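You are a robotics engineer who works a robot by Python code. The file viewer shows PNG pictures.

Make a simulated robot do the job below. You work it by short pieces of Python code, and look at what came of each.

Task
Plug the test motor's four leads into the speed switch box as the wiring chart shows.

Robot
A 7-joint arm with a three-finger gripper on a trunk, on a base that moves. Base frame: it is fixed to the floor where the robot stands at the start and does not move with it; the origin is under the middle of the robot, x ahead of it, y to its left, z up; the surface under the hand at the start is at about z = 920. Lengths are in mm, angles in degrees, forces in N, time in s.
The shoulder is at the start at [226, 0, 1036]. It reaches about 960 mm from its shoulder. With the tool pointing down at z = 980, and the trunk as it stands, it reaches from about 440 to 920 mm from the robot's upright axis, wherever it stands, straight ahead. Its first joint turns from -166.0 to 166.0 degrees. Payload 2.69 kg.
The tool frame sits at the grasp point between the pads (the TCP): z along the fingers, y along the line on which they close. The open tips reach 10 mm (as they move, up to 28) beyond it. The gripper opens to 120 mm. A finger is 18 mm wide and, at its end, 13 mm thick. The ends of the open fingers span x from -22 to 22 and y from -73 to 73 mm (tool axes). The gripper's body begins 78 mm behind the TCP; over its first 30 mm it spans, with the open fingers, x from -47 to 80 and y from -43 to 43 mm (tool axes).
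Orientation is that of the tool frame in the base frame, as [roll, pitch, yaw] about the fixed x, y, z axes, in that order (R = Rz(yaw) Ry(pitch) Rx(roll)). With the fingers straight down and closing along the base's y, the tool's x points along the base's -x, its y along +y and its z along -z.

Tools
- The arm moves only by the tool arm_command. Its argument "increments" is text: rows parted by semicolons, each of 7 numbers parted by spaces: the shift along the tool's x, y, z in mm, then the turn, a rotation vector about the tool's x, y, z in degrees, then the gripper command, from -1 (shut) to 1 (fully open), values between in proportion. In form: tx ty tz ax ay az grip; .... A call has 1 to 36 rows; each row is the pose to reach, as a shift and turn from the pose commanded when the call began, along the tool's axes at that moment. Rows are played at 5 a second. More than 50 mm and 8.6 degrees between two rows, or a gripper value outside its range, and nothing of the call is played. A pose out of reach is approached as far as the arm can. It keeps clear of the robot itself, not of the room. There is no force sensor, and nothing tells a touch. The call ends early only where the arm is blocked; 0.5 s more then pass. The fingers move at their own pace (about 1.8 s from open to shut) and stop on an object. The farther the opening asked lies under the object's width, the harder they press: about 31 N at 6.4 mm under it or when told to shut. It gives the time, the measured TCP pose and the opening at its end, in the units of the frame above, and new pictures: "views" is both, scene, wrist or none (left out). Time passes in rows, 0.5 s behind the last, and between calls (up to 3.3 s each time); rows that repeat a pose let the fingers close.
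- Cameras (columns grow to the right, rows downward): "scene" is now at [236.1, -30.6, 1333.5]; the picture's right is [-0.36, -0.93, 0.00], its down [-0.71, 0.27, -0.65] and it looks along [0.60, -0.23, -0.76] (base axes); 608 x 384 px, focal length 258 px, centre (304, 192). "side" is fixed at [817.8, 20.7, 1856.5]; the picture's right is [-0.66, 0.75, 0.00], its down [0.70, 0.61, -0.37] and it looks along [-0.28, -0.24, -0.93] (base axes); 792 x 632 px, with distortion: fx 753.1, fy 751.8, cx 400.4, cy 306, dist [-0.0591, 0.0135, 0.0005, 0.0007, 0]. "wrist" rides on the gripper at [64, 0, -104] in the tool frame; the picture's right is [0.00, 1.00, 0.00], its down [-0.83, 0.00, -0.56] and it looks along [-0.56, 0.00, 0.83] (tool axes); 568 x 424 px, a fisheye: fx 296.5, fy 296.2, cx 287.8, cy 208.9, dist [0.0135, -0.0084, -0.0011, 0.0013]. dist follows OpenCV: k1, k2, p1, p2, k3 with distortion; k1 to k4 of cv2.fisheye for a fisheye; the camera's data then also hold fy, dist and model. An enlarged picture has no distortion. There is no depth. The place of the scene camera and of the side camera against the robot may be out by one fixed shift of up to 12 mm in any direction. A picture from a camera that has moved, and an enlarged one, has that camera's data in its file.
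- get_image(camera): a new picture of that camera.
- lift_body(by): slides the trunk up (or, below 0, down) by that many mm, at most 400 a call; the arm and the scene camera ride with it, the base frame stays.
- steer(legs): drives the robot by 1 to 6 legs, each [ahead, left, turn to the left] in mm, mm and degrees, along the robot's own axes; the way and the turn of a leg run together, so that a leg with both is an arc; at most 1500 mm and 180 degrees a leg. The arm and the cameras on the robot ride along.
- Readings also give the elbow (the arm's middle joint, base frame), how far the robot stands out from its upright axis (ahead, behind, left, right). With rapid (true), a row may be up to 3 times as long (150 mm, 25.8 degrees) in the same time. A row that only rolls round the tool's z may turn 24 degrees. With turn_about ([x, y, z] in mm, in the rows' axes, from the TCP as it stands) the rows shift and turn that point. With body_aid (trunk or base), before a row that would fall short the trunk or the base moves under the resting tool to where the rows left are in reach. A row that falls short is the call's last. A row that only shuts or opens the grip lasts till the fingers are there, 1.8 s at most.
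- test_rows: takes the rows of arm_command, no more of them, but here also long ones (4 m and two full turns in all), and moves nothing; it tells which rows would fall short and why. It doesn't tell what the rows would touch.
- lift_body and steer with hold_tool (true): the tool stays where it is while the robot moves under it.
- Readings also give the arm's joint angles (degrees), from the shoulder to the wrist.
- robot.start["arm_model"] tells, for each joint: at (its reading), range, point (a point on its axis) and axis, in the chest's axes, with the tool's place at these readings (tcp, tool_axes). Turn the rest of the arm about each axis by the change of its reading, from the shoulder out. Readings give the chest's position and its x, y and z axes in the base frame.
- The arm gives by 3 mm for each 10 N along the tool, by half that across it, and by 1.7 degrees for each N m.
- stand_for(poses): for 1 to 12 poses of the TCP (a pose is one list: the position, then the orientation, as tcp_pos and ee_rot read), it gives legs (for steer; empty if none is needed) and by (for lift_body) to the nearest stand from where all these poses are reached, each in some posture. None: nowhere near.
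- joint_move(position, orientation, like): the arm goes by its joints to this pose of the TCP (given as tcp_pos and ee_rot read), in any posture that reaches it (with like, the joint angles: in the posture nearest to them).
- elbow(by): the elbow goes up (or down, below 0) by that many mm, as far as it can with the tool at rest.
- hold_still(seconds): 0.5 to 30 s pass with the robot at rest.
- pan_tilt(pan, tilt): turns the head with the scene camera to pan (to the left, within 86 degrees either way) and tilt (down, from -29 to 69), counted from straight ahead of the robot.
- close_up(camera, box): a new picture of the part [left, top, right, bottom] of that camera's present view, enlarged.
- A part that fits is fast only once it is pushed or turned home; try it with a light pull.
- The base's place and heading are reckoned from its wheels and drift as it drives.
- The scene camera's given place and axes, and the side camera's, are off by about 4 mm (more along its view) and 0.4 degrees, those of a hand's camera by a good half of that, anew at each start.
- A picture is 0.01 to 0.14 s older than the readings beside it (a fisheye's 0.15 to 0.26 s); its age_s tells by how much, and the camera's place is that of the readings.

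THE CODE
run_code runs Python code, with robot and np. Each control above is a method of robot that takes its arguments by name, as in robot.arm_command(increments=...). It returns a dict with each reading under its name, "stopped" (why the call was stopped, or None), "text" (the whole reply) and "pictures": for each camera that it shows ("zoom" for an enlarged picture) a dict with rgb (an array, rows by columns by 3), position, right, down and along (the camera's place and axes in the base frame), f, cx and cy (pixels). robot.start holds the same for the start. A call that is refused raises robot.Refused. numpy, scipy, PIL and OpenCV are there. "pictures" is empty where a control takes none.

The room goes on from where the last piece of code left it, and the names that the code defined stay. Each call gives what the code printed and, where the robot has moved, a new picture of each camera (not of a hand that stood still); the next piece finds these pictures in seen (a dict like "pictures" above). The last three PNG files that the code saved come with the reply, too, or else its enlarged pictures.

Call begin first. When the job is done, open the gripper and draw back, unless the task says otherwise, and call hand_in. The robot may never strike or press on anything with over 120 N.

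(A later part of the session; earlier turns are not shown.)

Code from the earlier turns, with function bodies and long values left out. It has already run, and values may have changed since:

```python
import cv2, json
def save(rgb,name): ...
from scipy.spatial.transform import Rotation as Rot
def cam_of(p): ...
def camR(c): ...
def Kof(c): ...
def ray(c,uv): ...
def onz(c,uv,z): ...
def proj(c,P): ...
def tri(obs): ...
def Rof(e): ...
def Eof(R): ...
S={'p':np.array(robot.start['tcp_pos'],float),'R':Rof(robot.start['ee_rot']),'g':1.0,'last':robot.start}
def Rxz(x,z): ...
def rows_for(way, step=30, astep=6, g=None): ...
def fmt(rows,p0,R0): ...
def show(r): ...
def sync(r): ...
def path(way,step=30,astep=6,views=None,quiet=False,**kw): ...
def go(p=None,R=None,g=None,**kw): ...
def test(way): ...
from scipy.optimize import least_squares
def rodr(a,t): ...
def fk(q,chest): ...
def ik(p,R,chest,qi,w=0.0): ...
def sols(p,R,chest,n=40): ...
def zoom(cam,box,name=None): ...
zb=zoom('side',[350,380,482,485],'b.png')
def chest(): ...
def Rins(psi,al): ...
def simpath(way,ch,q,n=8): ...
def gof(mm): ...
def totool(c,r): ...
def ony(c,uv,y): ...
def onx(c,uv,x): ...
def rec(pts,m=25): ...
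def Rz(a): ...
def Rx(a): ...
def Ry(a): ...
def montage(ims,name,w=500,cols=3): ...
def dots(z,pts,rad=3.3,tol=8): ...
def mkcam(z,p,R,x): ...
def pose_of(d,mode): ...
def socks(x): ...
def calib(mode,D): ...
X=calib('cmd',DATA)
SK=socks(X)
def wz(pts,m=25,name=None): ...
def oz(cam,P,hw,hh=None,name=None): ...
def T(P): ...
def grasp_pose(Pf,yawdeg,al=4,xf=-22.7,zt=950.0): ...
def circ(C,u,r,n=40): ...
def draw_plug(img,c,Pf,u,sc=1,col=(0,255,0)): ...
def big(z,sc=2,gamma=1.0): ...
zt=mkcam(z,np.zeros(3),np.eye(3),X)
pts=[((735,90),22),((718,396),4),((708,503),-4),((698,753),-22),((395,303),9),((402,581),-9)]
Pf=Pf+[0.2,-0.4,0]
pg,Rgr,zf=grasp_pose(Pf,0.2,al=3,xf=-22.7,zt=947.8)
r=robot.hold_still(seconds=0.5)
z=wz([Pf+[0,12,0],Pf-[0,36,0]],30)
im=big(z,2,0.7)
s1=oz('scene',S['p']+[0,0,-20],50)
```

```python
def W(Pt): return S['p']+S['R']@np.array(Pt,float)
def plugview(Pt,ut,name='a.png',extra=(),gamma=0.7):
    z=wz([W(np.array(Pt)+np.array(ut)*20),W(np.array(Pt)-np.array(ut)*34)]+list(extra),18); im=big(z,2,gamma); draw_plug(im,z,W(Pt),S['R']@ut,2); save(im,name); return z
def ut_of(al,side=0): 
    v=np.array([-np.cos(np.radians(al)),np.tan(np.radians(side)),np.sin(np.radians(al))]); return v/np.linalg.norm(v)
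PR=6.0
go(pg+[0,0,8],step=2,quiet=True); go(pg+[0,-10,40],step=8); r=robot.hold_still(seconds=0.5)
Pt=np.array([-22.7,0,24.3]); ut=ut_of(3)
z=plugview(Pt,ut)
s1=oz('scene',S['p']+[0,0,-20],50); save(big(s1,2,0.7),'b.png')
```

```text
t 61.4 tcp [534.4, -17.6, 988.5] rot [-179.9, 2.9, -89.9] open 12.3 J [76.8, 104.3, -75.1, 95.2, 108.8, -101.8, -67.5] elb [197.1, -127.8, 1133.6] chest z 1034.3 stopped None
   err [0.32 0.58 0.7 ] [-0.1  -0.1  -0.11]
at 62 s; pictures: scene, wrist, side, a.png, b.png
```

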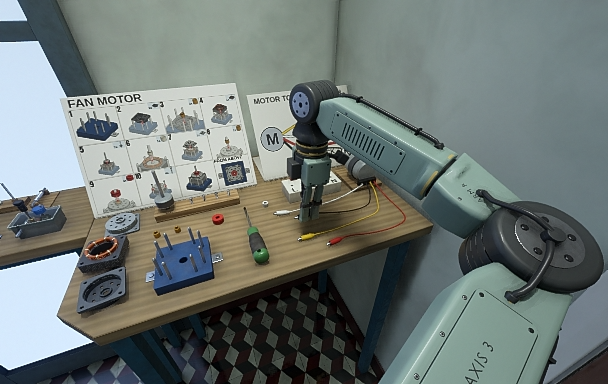

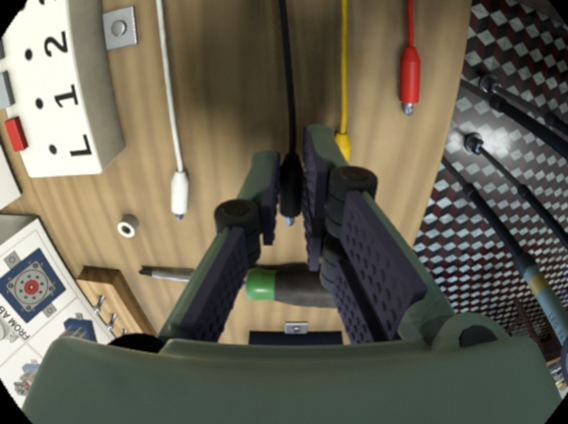

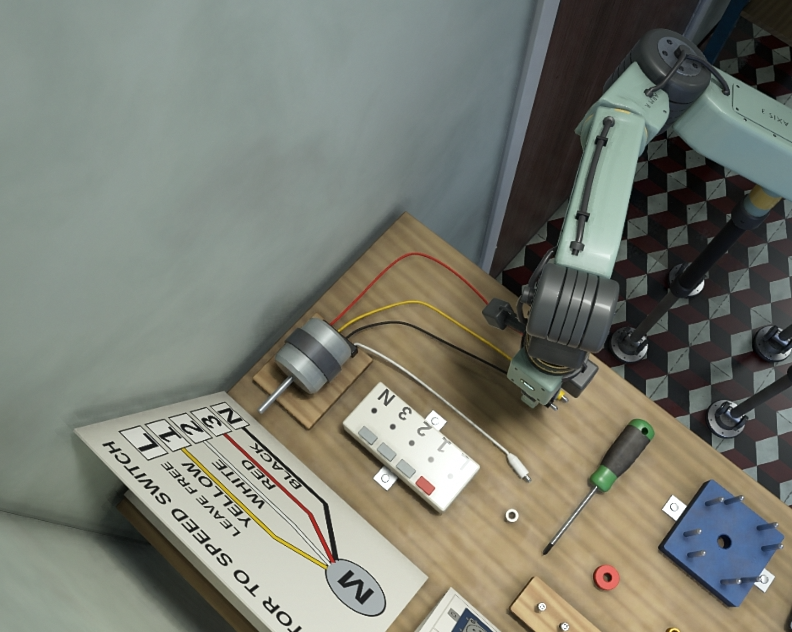

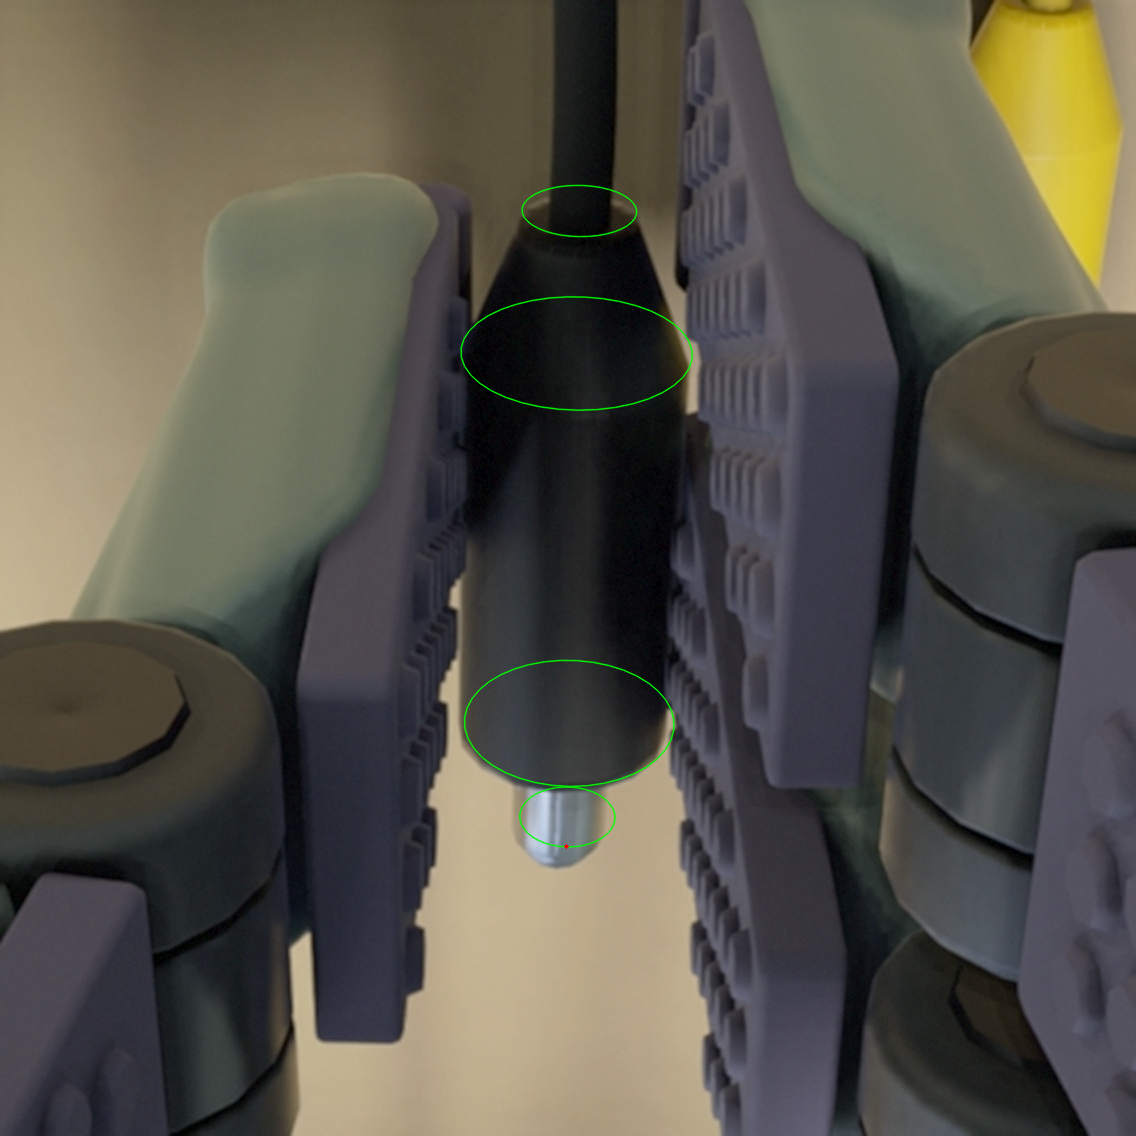

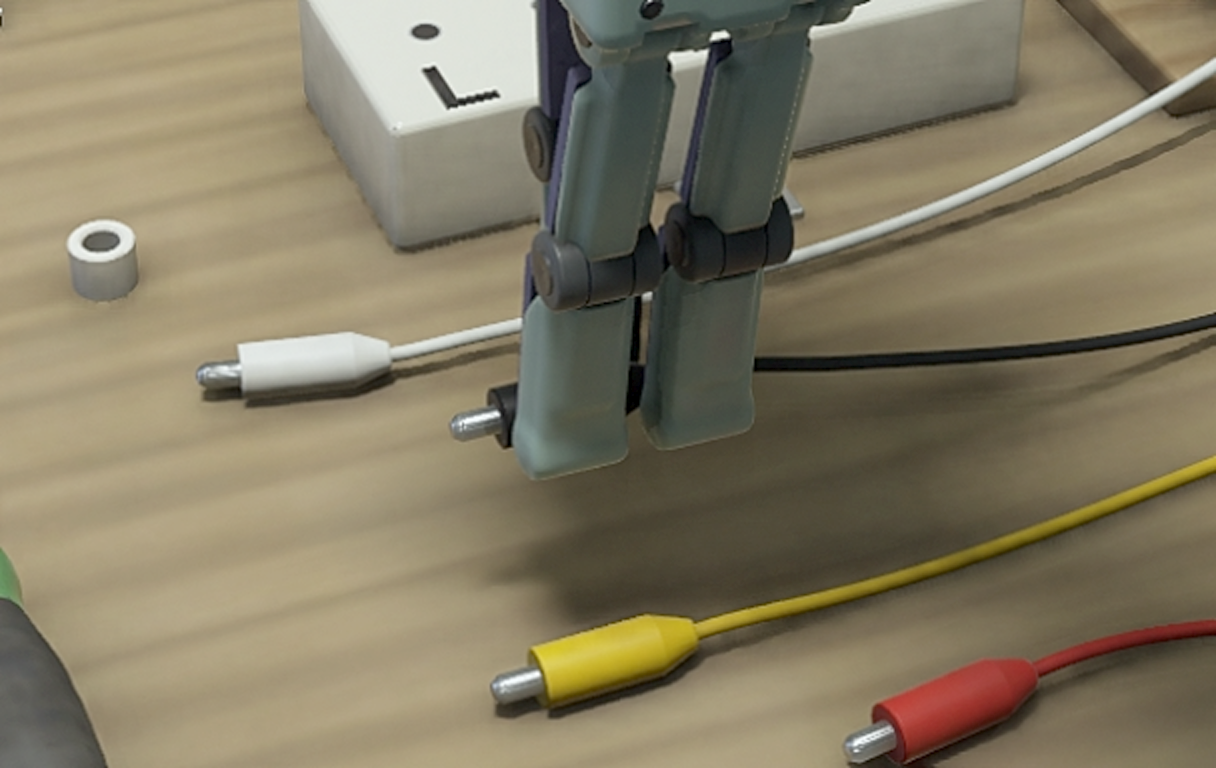

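```python
r=path([([560,-45,1020],None,None),([590,-60,1030],Rins(-50,45),None),([610,-70,1025],Rins(-22,3.5),None)],step=12,astep=4)
r=robot.hold_still(seconds=0.5)
z=plugview(Pt,ut)
s2=oz('side',W(Pt),66); save(s2['rgb'],'b.png')
```

```text
t 69.2 tcp [609.8, -69.7, 1024.1] rot [-176.9, -86.5, -25.1] open 12.3 J [96.7, 90.6, -89.7, 132.1, 4.5, -57.4, -91.8] elb [76.6, -157.9, 1042.4] chest z 1037.3 stopped None
   err [-0.2  0.3 -0.9] [ 0.17 -0.08 -0.01]
at 70 s; pictures: scene, wrist, side, a.png, b.png
```

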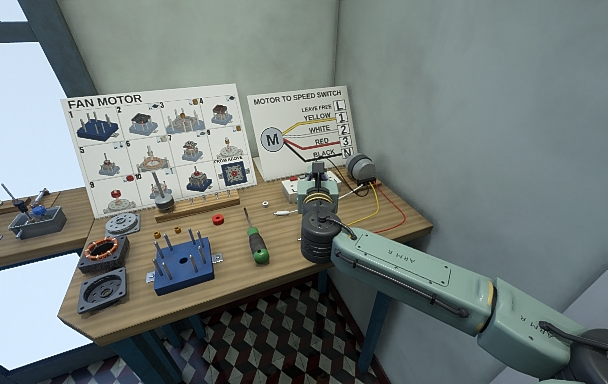

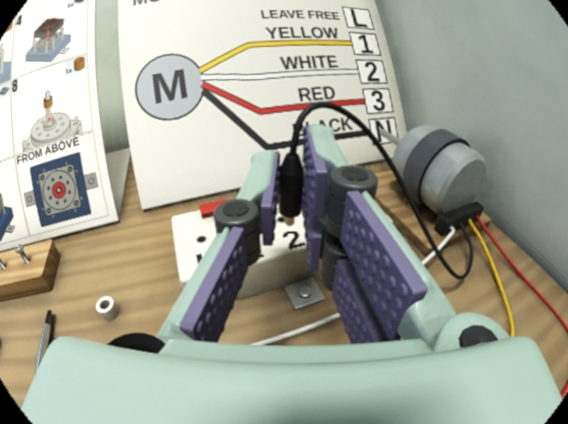

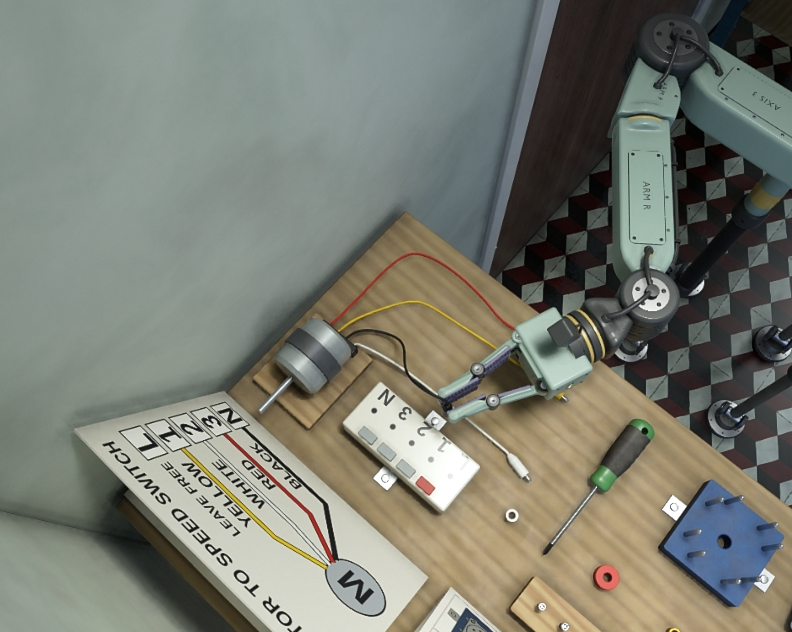

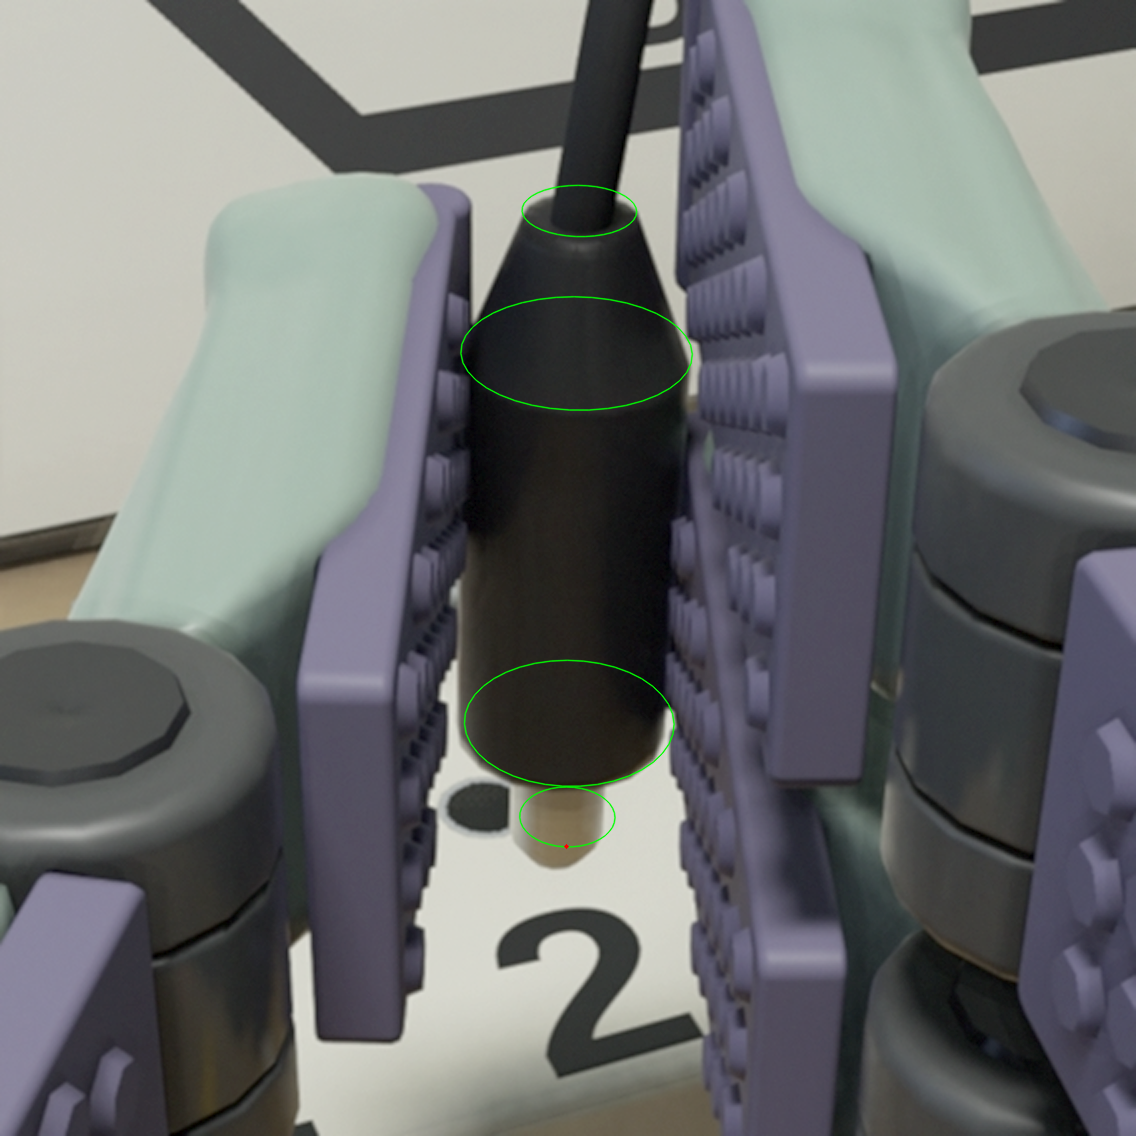

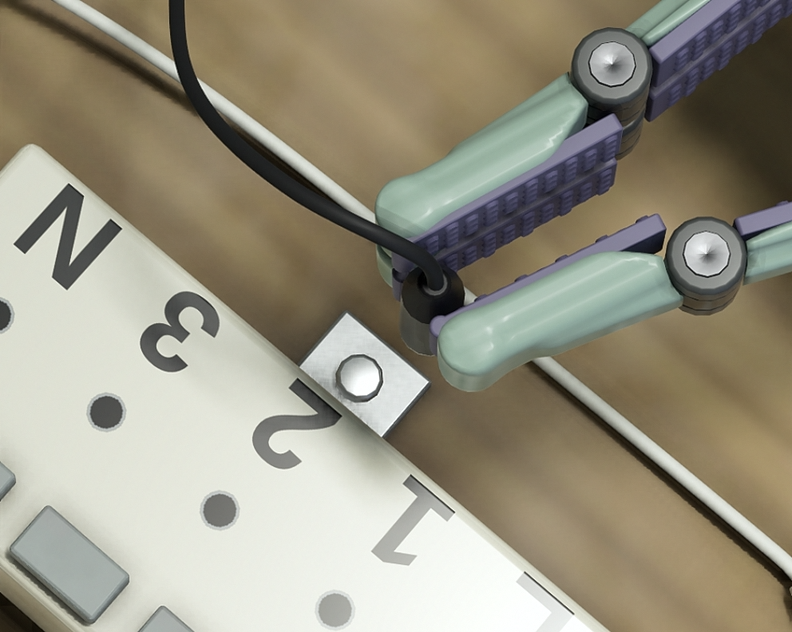

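```python
zs2=zb
pix={'N':(145,183),'3':(257,279.5),'2':(370,377),'1':(485,477),'L':(602,578)}
def sidefix(c,x):
    c=dict(c); c['position']=np.array(c['position'])+x[:3]; Rc=Rot.from_rotvec(x[3:6],degrees=True).as_matrix()@camR(c); c['right'],c['down'],c['along']=Rc.T; return c
def f(x):
    c=sidefix(zs2,x); return np.r_[np.concatenate([proj(c,SK[k])-np.array(v) for k,v in pix.items()]),x[:3]/7,x[3:6]/0.4]
s=least_squares(f,np.zeros(6)); XS=s.x; print(XS,s.fun[:10])
def sz(P,hw=66):
    im=sidefix(robot.get_image(camera='side')['pictures']['side'],XS); u=proj(im,P); hh=hw*632/792
    return sidefix(zoom('side',[u[0]-hw,u[1]-hh,u[0]+hw,u[1]+hh]),XS)
def crop(im,uv,hw,name=None):
    x,y=int(uv[0]),int(uv[1]); x=min(max(x,hw),im.shape[1]-hw); y=min(max(y,hw),im.shape[0]-hw); o=im[y-hw:y+hw,x-hw:x+hw]
    if name: save(o,name)
    return o,(x-hw,y-hw)
def draw_sock(img,c,P,sc=1,col=(255,0,255)):
    uv=proj(c,circ(P,np.array([0,0,1.]),4.0))*sc+(sc-1)/2; cv2.polylines(img,[np.round(uv*16).astype(np.int32)],True,col,1,cv2.LINE_AA,4)
def both(Pt,ut,key,gamma=0.7):
    z=wz([W(np.array(Pt)+np.array(ut)*24),W(np.array(Pt)-np.array(ut)*34),SK[key]],18); im=big(z,2,gamma); draw_plug(im,z,W(Pt),S['R']@ut,2); draw_sock(im,z,SK[key],2); save(im,'a.png')
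    s=sz(W(Pt)); im=big(s,4,gamma); draw_plug(im,s,W(Pt),S['R']@ut,4)
    for k in SK: draw_sock(im,s,SK[k],4)
    o,off=crop(im,proj(s,W(Pt))*4,500,'b.png'); s['off']=np.array(off); return z,s
PP=10.0
Pt=np.array([-22.9,-0.3,24.3]); ut=ut_of(3,-0.6)
def Rfor(ut,psi,extra=0.0):
    # tool orientation with plug axis straight down (extra: nose-down lean)
    A=Rxz(-ut,[0,0,1]); A=np.array([-ut,np.cross(np.array([0,0,1.])-ut*ut[2],-ut),np.array([0,0,1.])-ut*ut[2]]).T; A/=np.linalg.norm(A,axis=0)
    return Rins(psi,extra)@A.T
def pose_at(key,h,Pt,ut,psi=-22,extra=0.5,d=(0,0,0)):
    R=Rfor(ut,psi,extra); return SK[key]+np.array(d,float)+[0,0,h]-R@(Pt+ut*PP),R
p,R=pose_at('N',8,Pt,ut); print(p,R@ut,R[:,2])
path([(p+[0,0,22],R,None),(p,R,None)],step=8); robot.hold_still(seconds=0.5)
z,s=both(Pt,ut,'N')
```

```text
[ 0.42 -4.23 -7.44 -0.14 -0.08 -0.13] [ 0.45  0.06 -0.21 -0.1  -0.06  0.29 -0.05 -0.2  -0.13 -0.05]
[ 656.47 -142.93  997.96] [-0.01  0.   -1.  ] [ 0.93 -0.37 -0.06]
t 72.8 tcp [657.1, -143.0, 997.3] rot [175.0, -86.5, -17.1] open 12.3 J [94.3, 87.6, -92.3, 116.9, 0.7, -44.8, -92.5] elb [94.2, -158.2, 1019.8] chest z 1037.3 stopped None
   err [ 0.63 -0.07 -0.66] [ 0.27 -0.12 -0.13]
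at 73 s; pictures: scene, wrist, side, a.png, b.png
```

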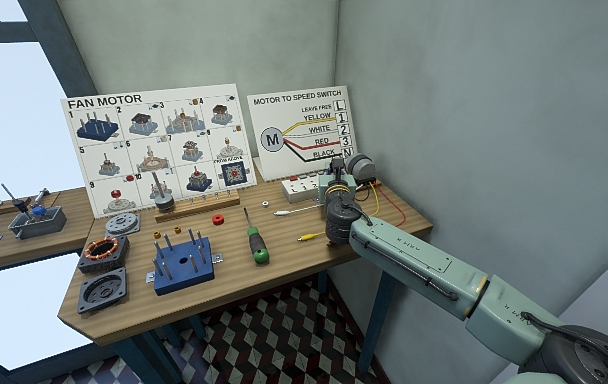

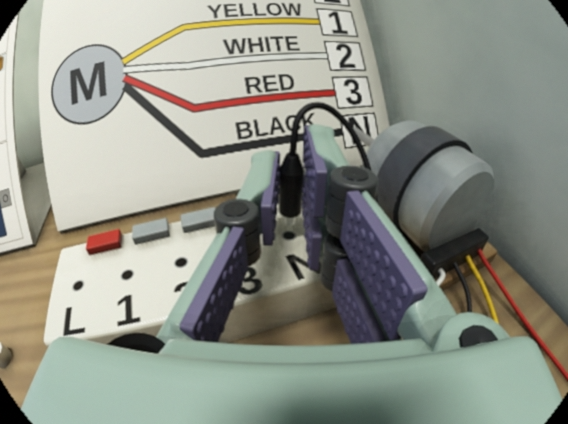

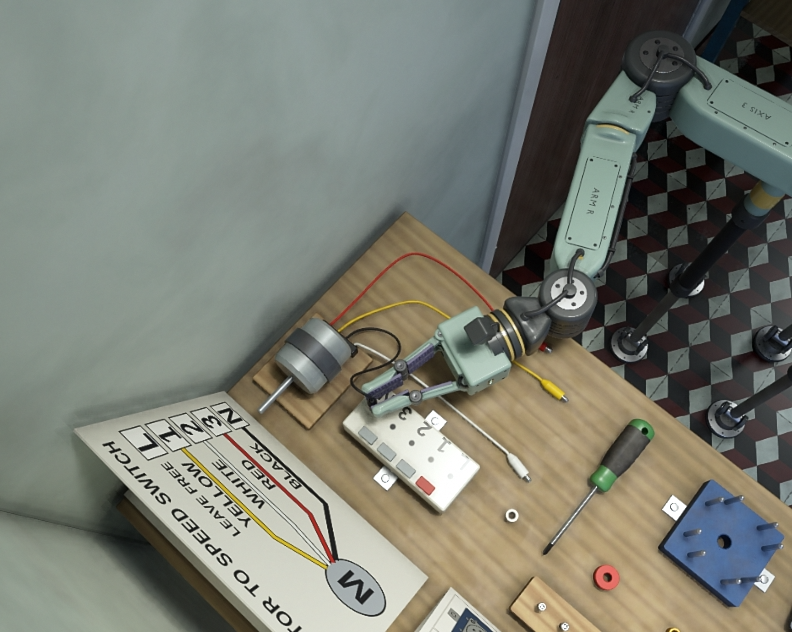

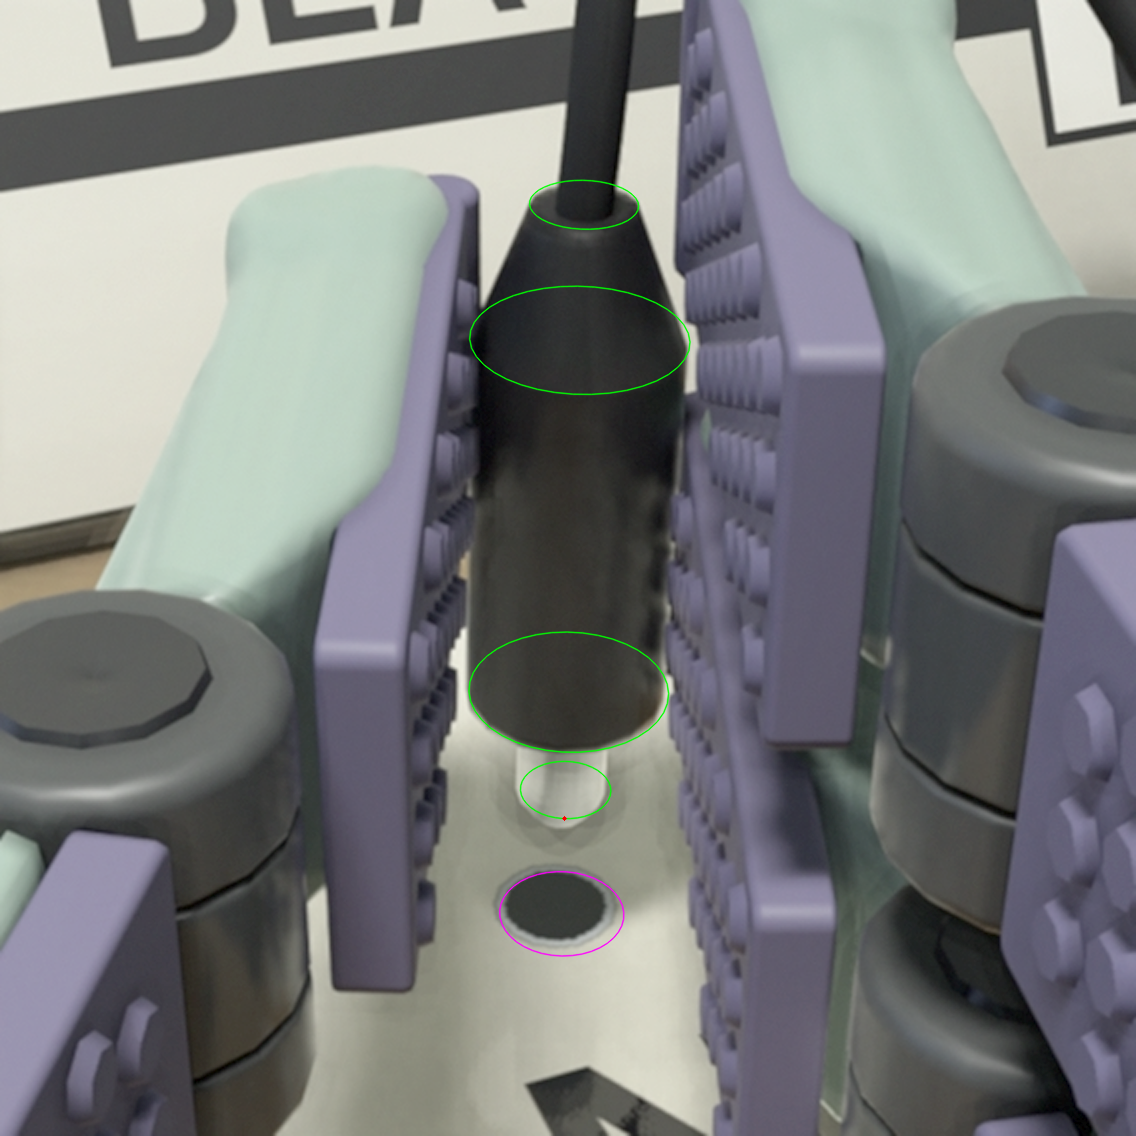

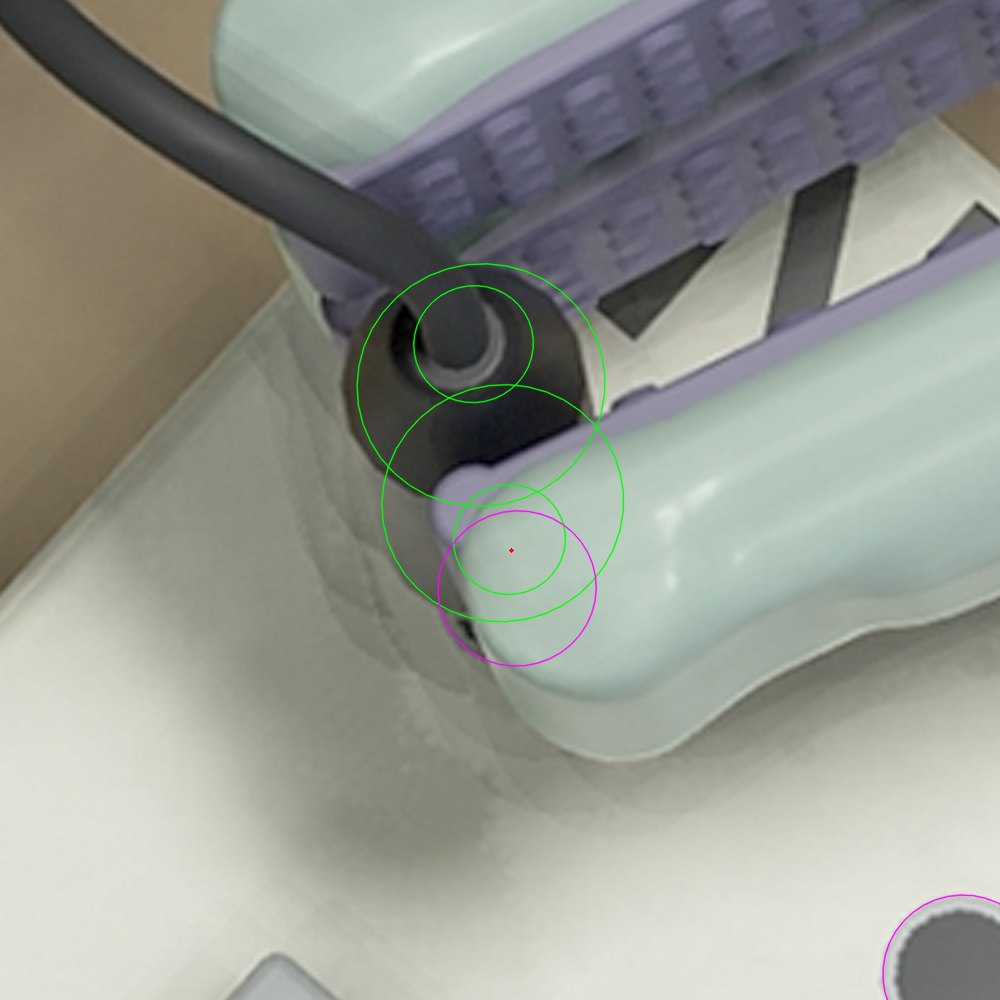

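```python
Pt=np.array([-22.9,-0.45,24.3]); ut=ut_of(1.5,-0.8)
fw=Rz(-22)@np.array([1.,0,0]); lf=Rz(-22)@np.array([0,1.,0])
dN=0.3*fw+0.4*lf
p,R=pose_at('N',2.5,Pt,ut,extra=0.7,d=dN)
go(p,R,step=2); robot.hold_still(seconds=0.5)
z,s=both(Pt,ut,'N')
```

```text
t 74.3 tcp [656.3, -143.2, 992.6] rot [160.2, -87.3, -2.4] open 12.3 J [94.3, 86.2, -92.8, 116.9, -1.9, -44.7, -92.4] elb [93.9, -158.7, 1007.8] chest z 1037.3 stopped None
   err [-0.1  -0.66  0.67] [ 0.02  0.36 -0.22]
at 75 s; pictures: scene, wrist, side, a.png, b.png
```

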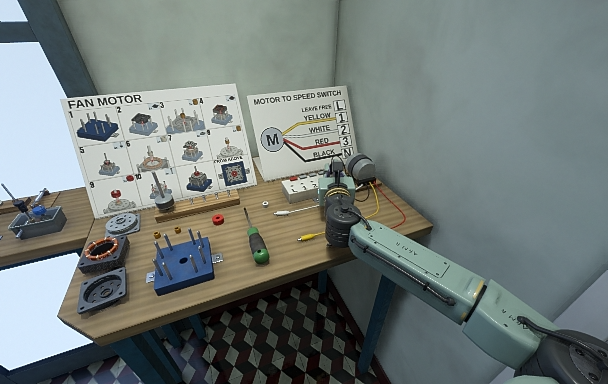

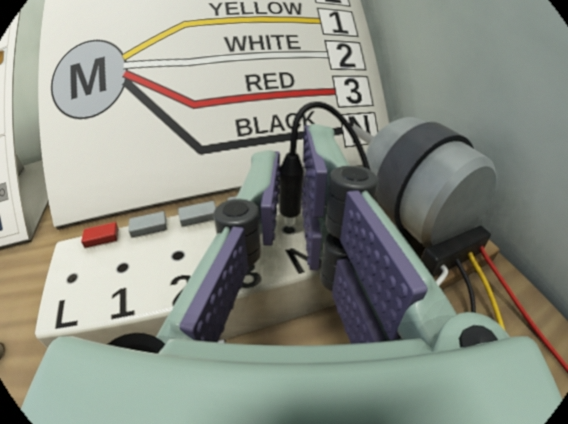

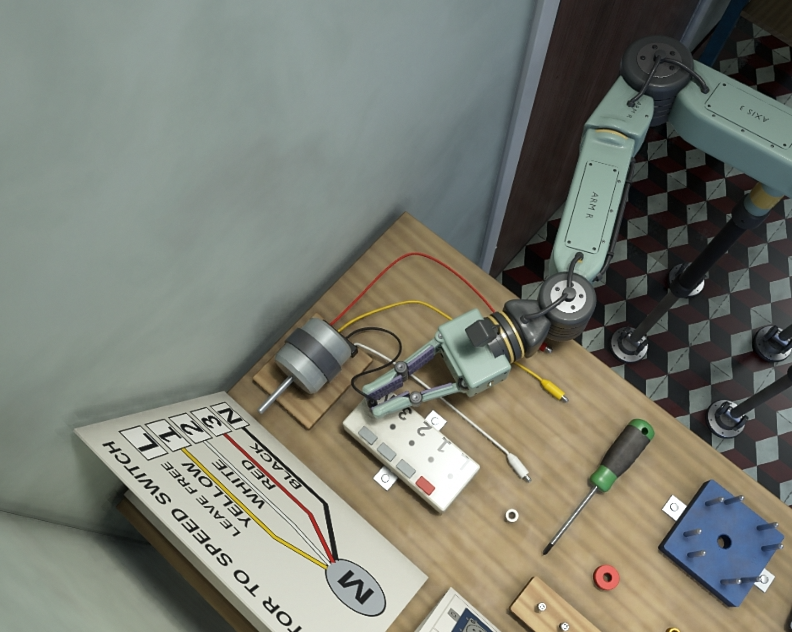

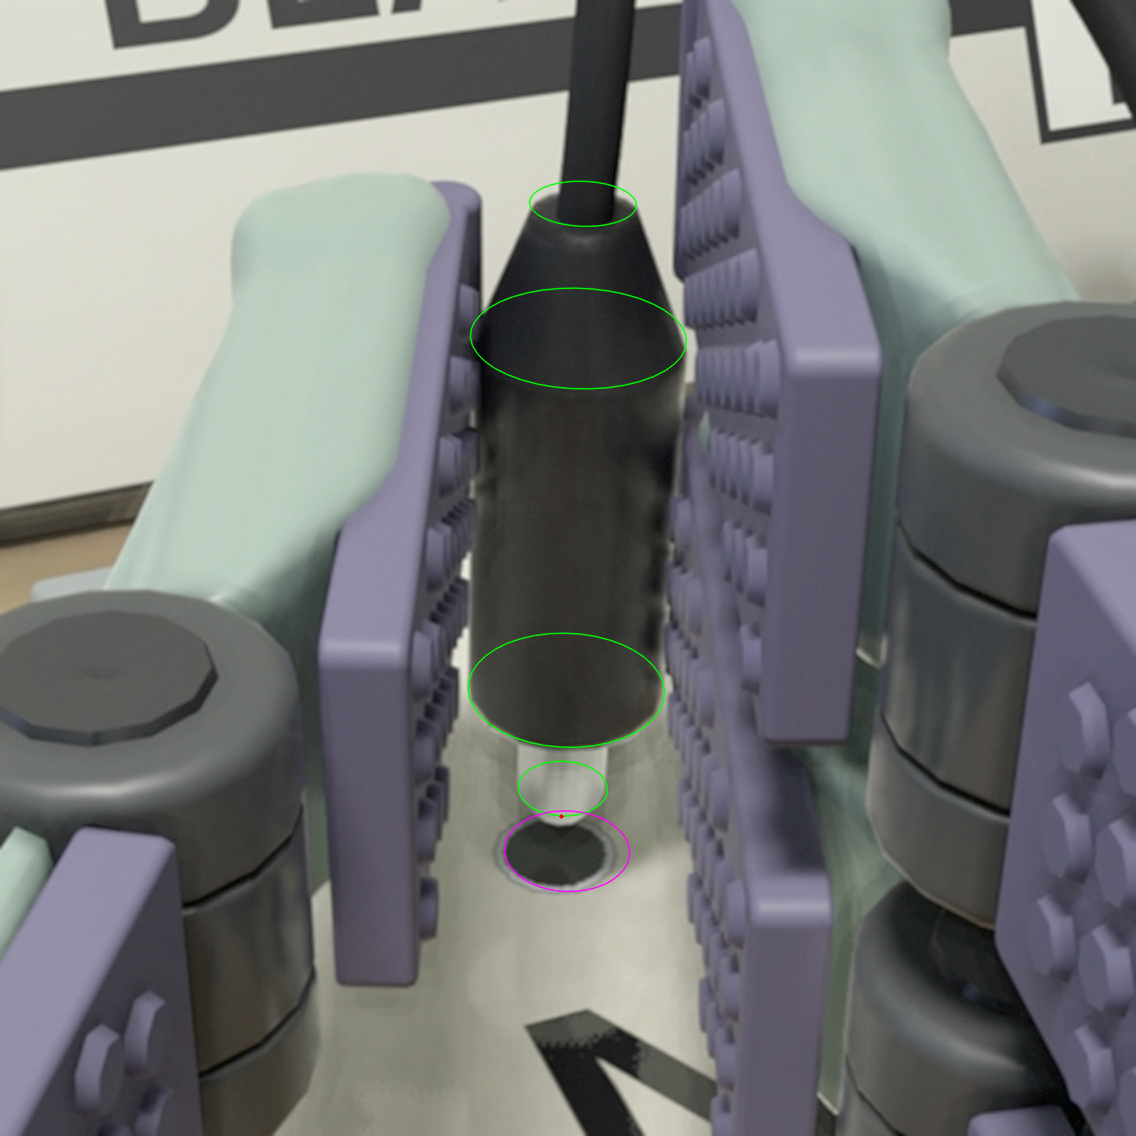

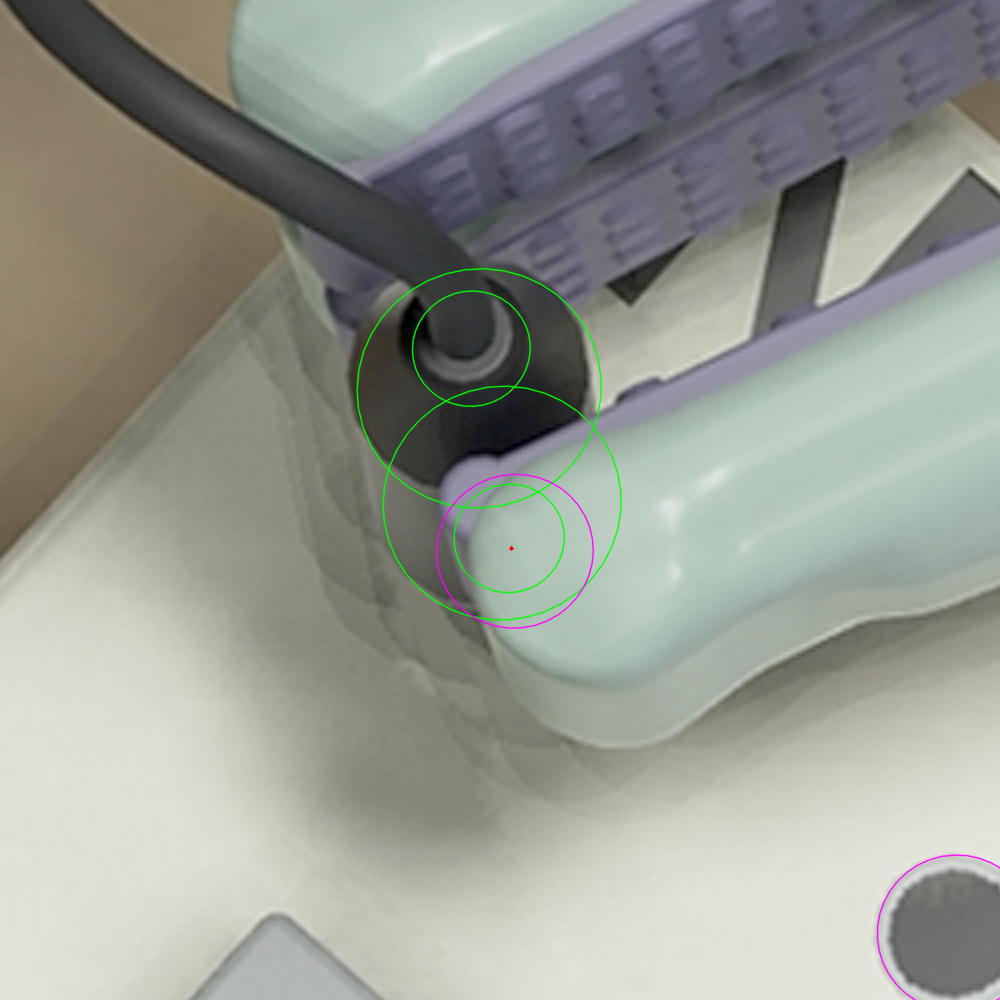

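```python
dN=0.0*fw+0.8*lf
p,R=pose_at('N',2.0,Pt,ut,extra=0.7,d=dN); p2,_=pose_at('N',-5,Pt,ut,extra=0.7,d=dN)
path([(p,R,None),(p2,R,None)],step=1); robot.hold_still(seconds=0.5)
z,s=both(Pt,ut,'N')
```

```text
t 76.6 tcp [655.4, -142.0, 986.7] rot [152.0, -87.6, 6.0] open 12.3 J [94.6, 84.9, -93.3, 116.9, -3.8, -44.2, -92.2] elb [93.4, -155.9, 1001.2] chest z 1037.4 stopped None
   err [-0.87  0.06  2.27] [-0.33  0.05 -0.01]
at 77 s; pictures: scene, wrist, side, a.png, b.png
```

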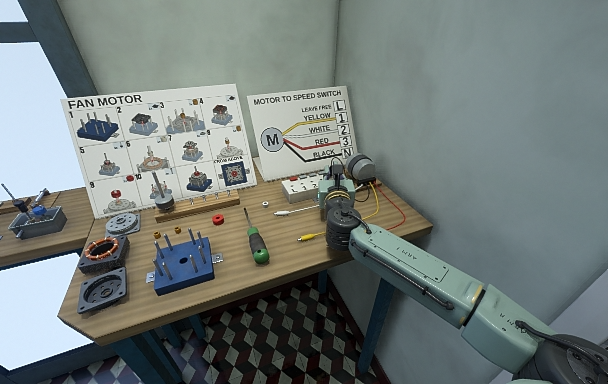

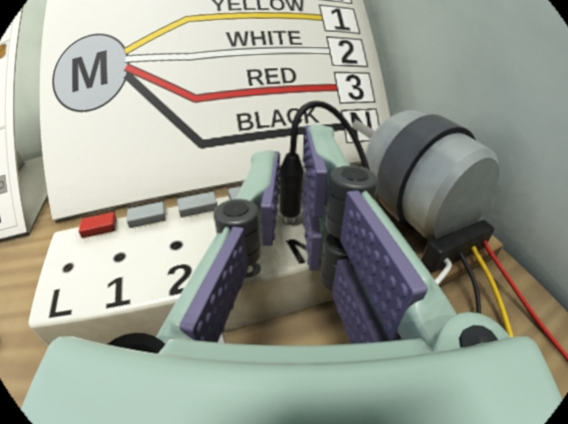

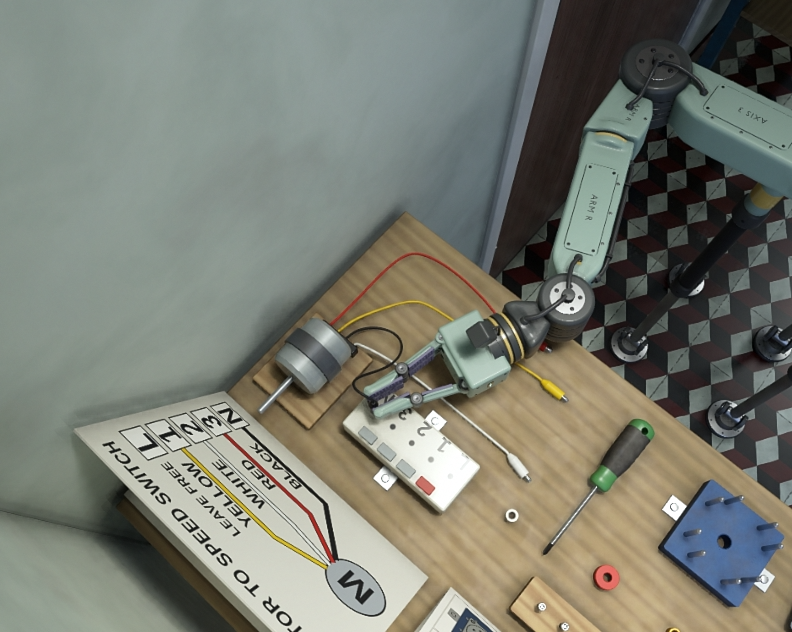

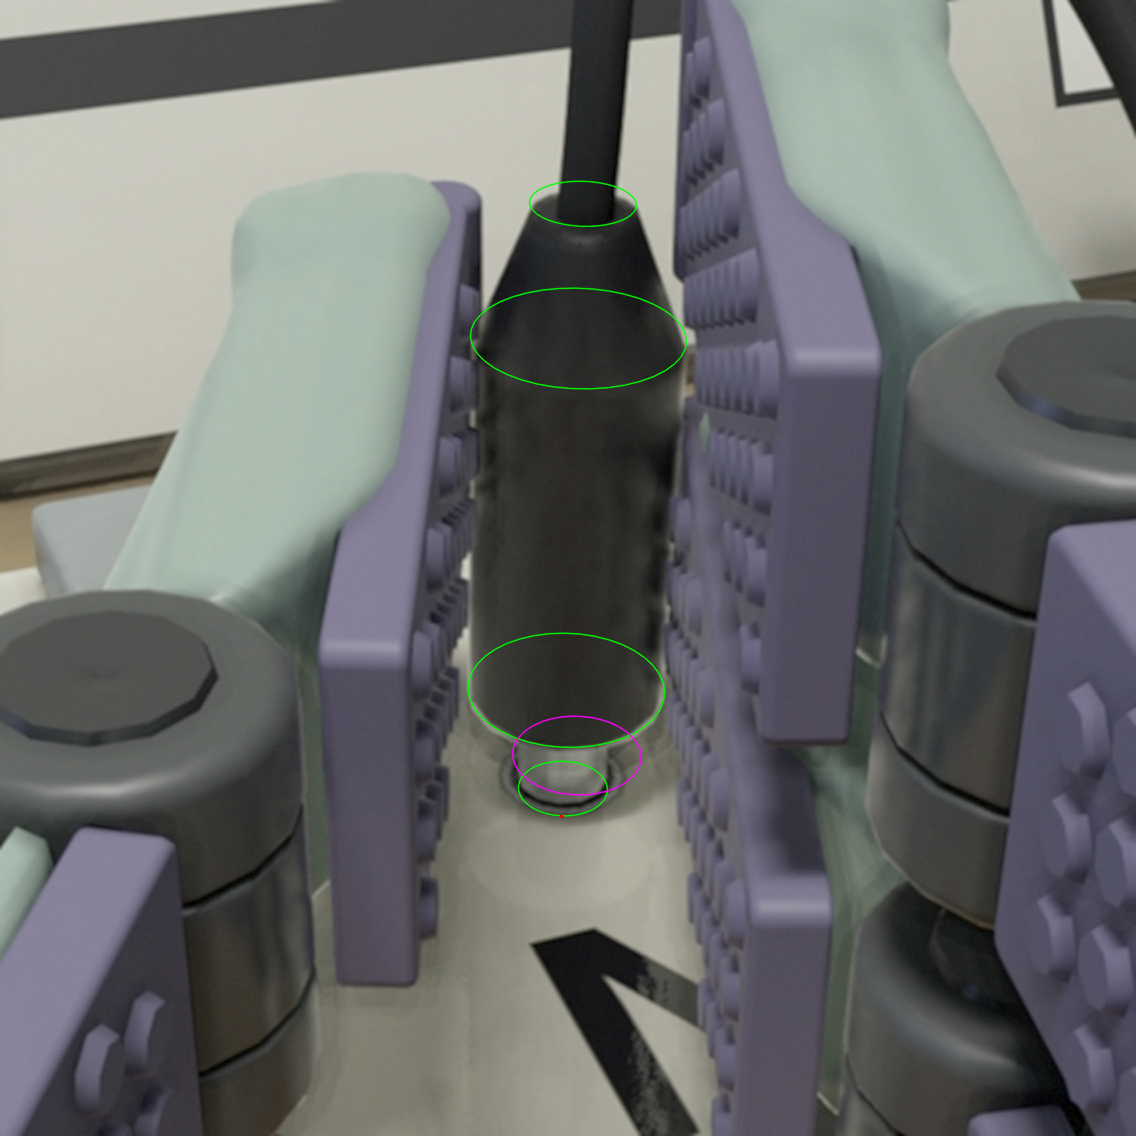

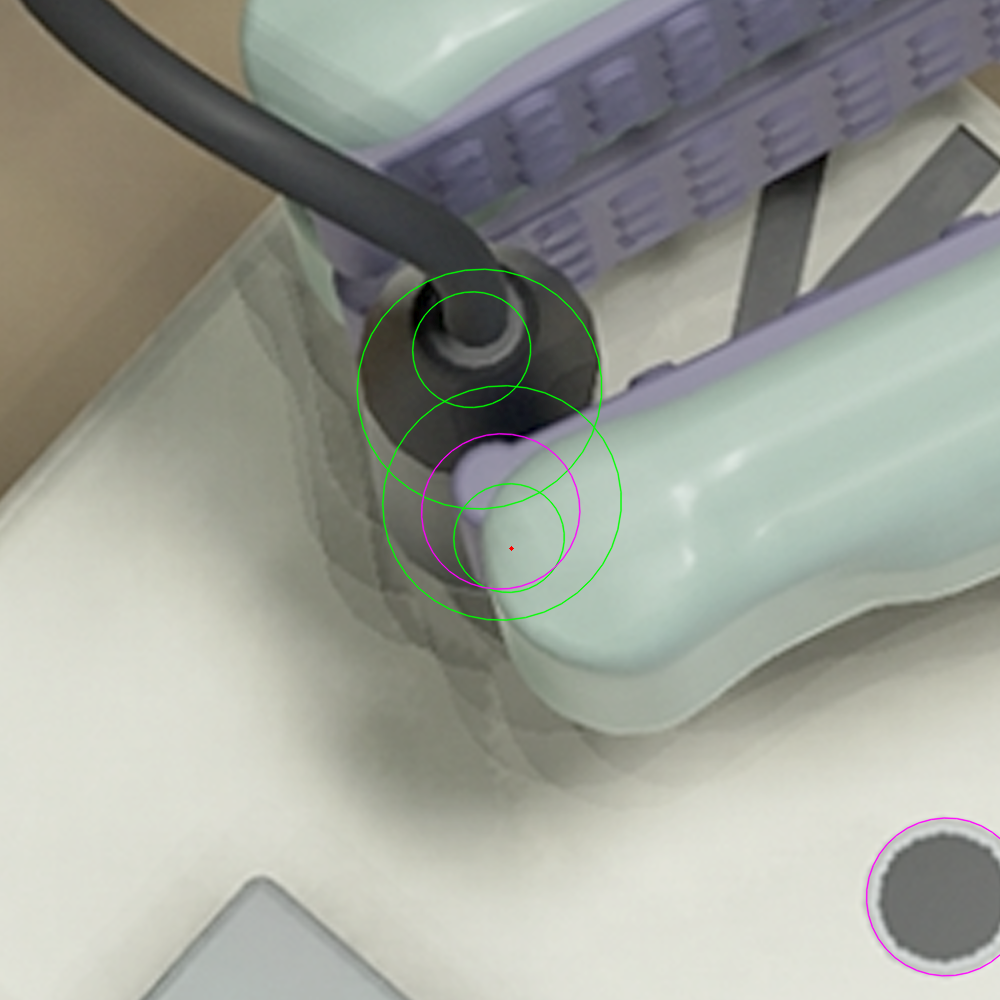

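```python
p2,_=pose_at('N',-11,Pt,ut,extra=0.7,d=dN)
path([(p2,R,None)],step=1); robot.hold_still(seconds=0.5)
z,s=both(Pt,ut,'N')
```

```text
t 78.6 tcp [656.1, -142.5, 983.8] rot [143.6, -88.2, 14.7] open 12.3 J [94.6, 84.0, -93.5, 116.8, -5.2, -44.0, -92.0] elb [91.3, -159.1, 994.7] chest z 1035.3 stopped None
   err [-0.17 -0.44  5.37] [-0.53 -0.6   0.3 ]
at 79 s; pictures: scene, wrist, side, a.png, b.png
```

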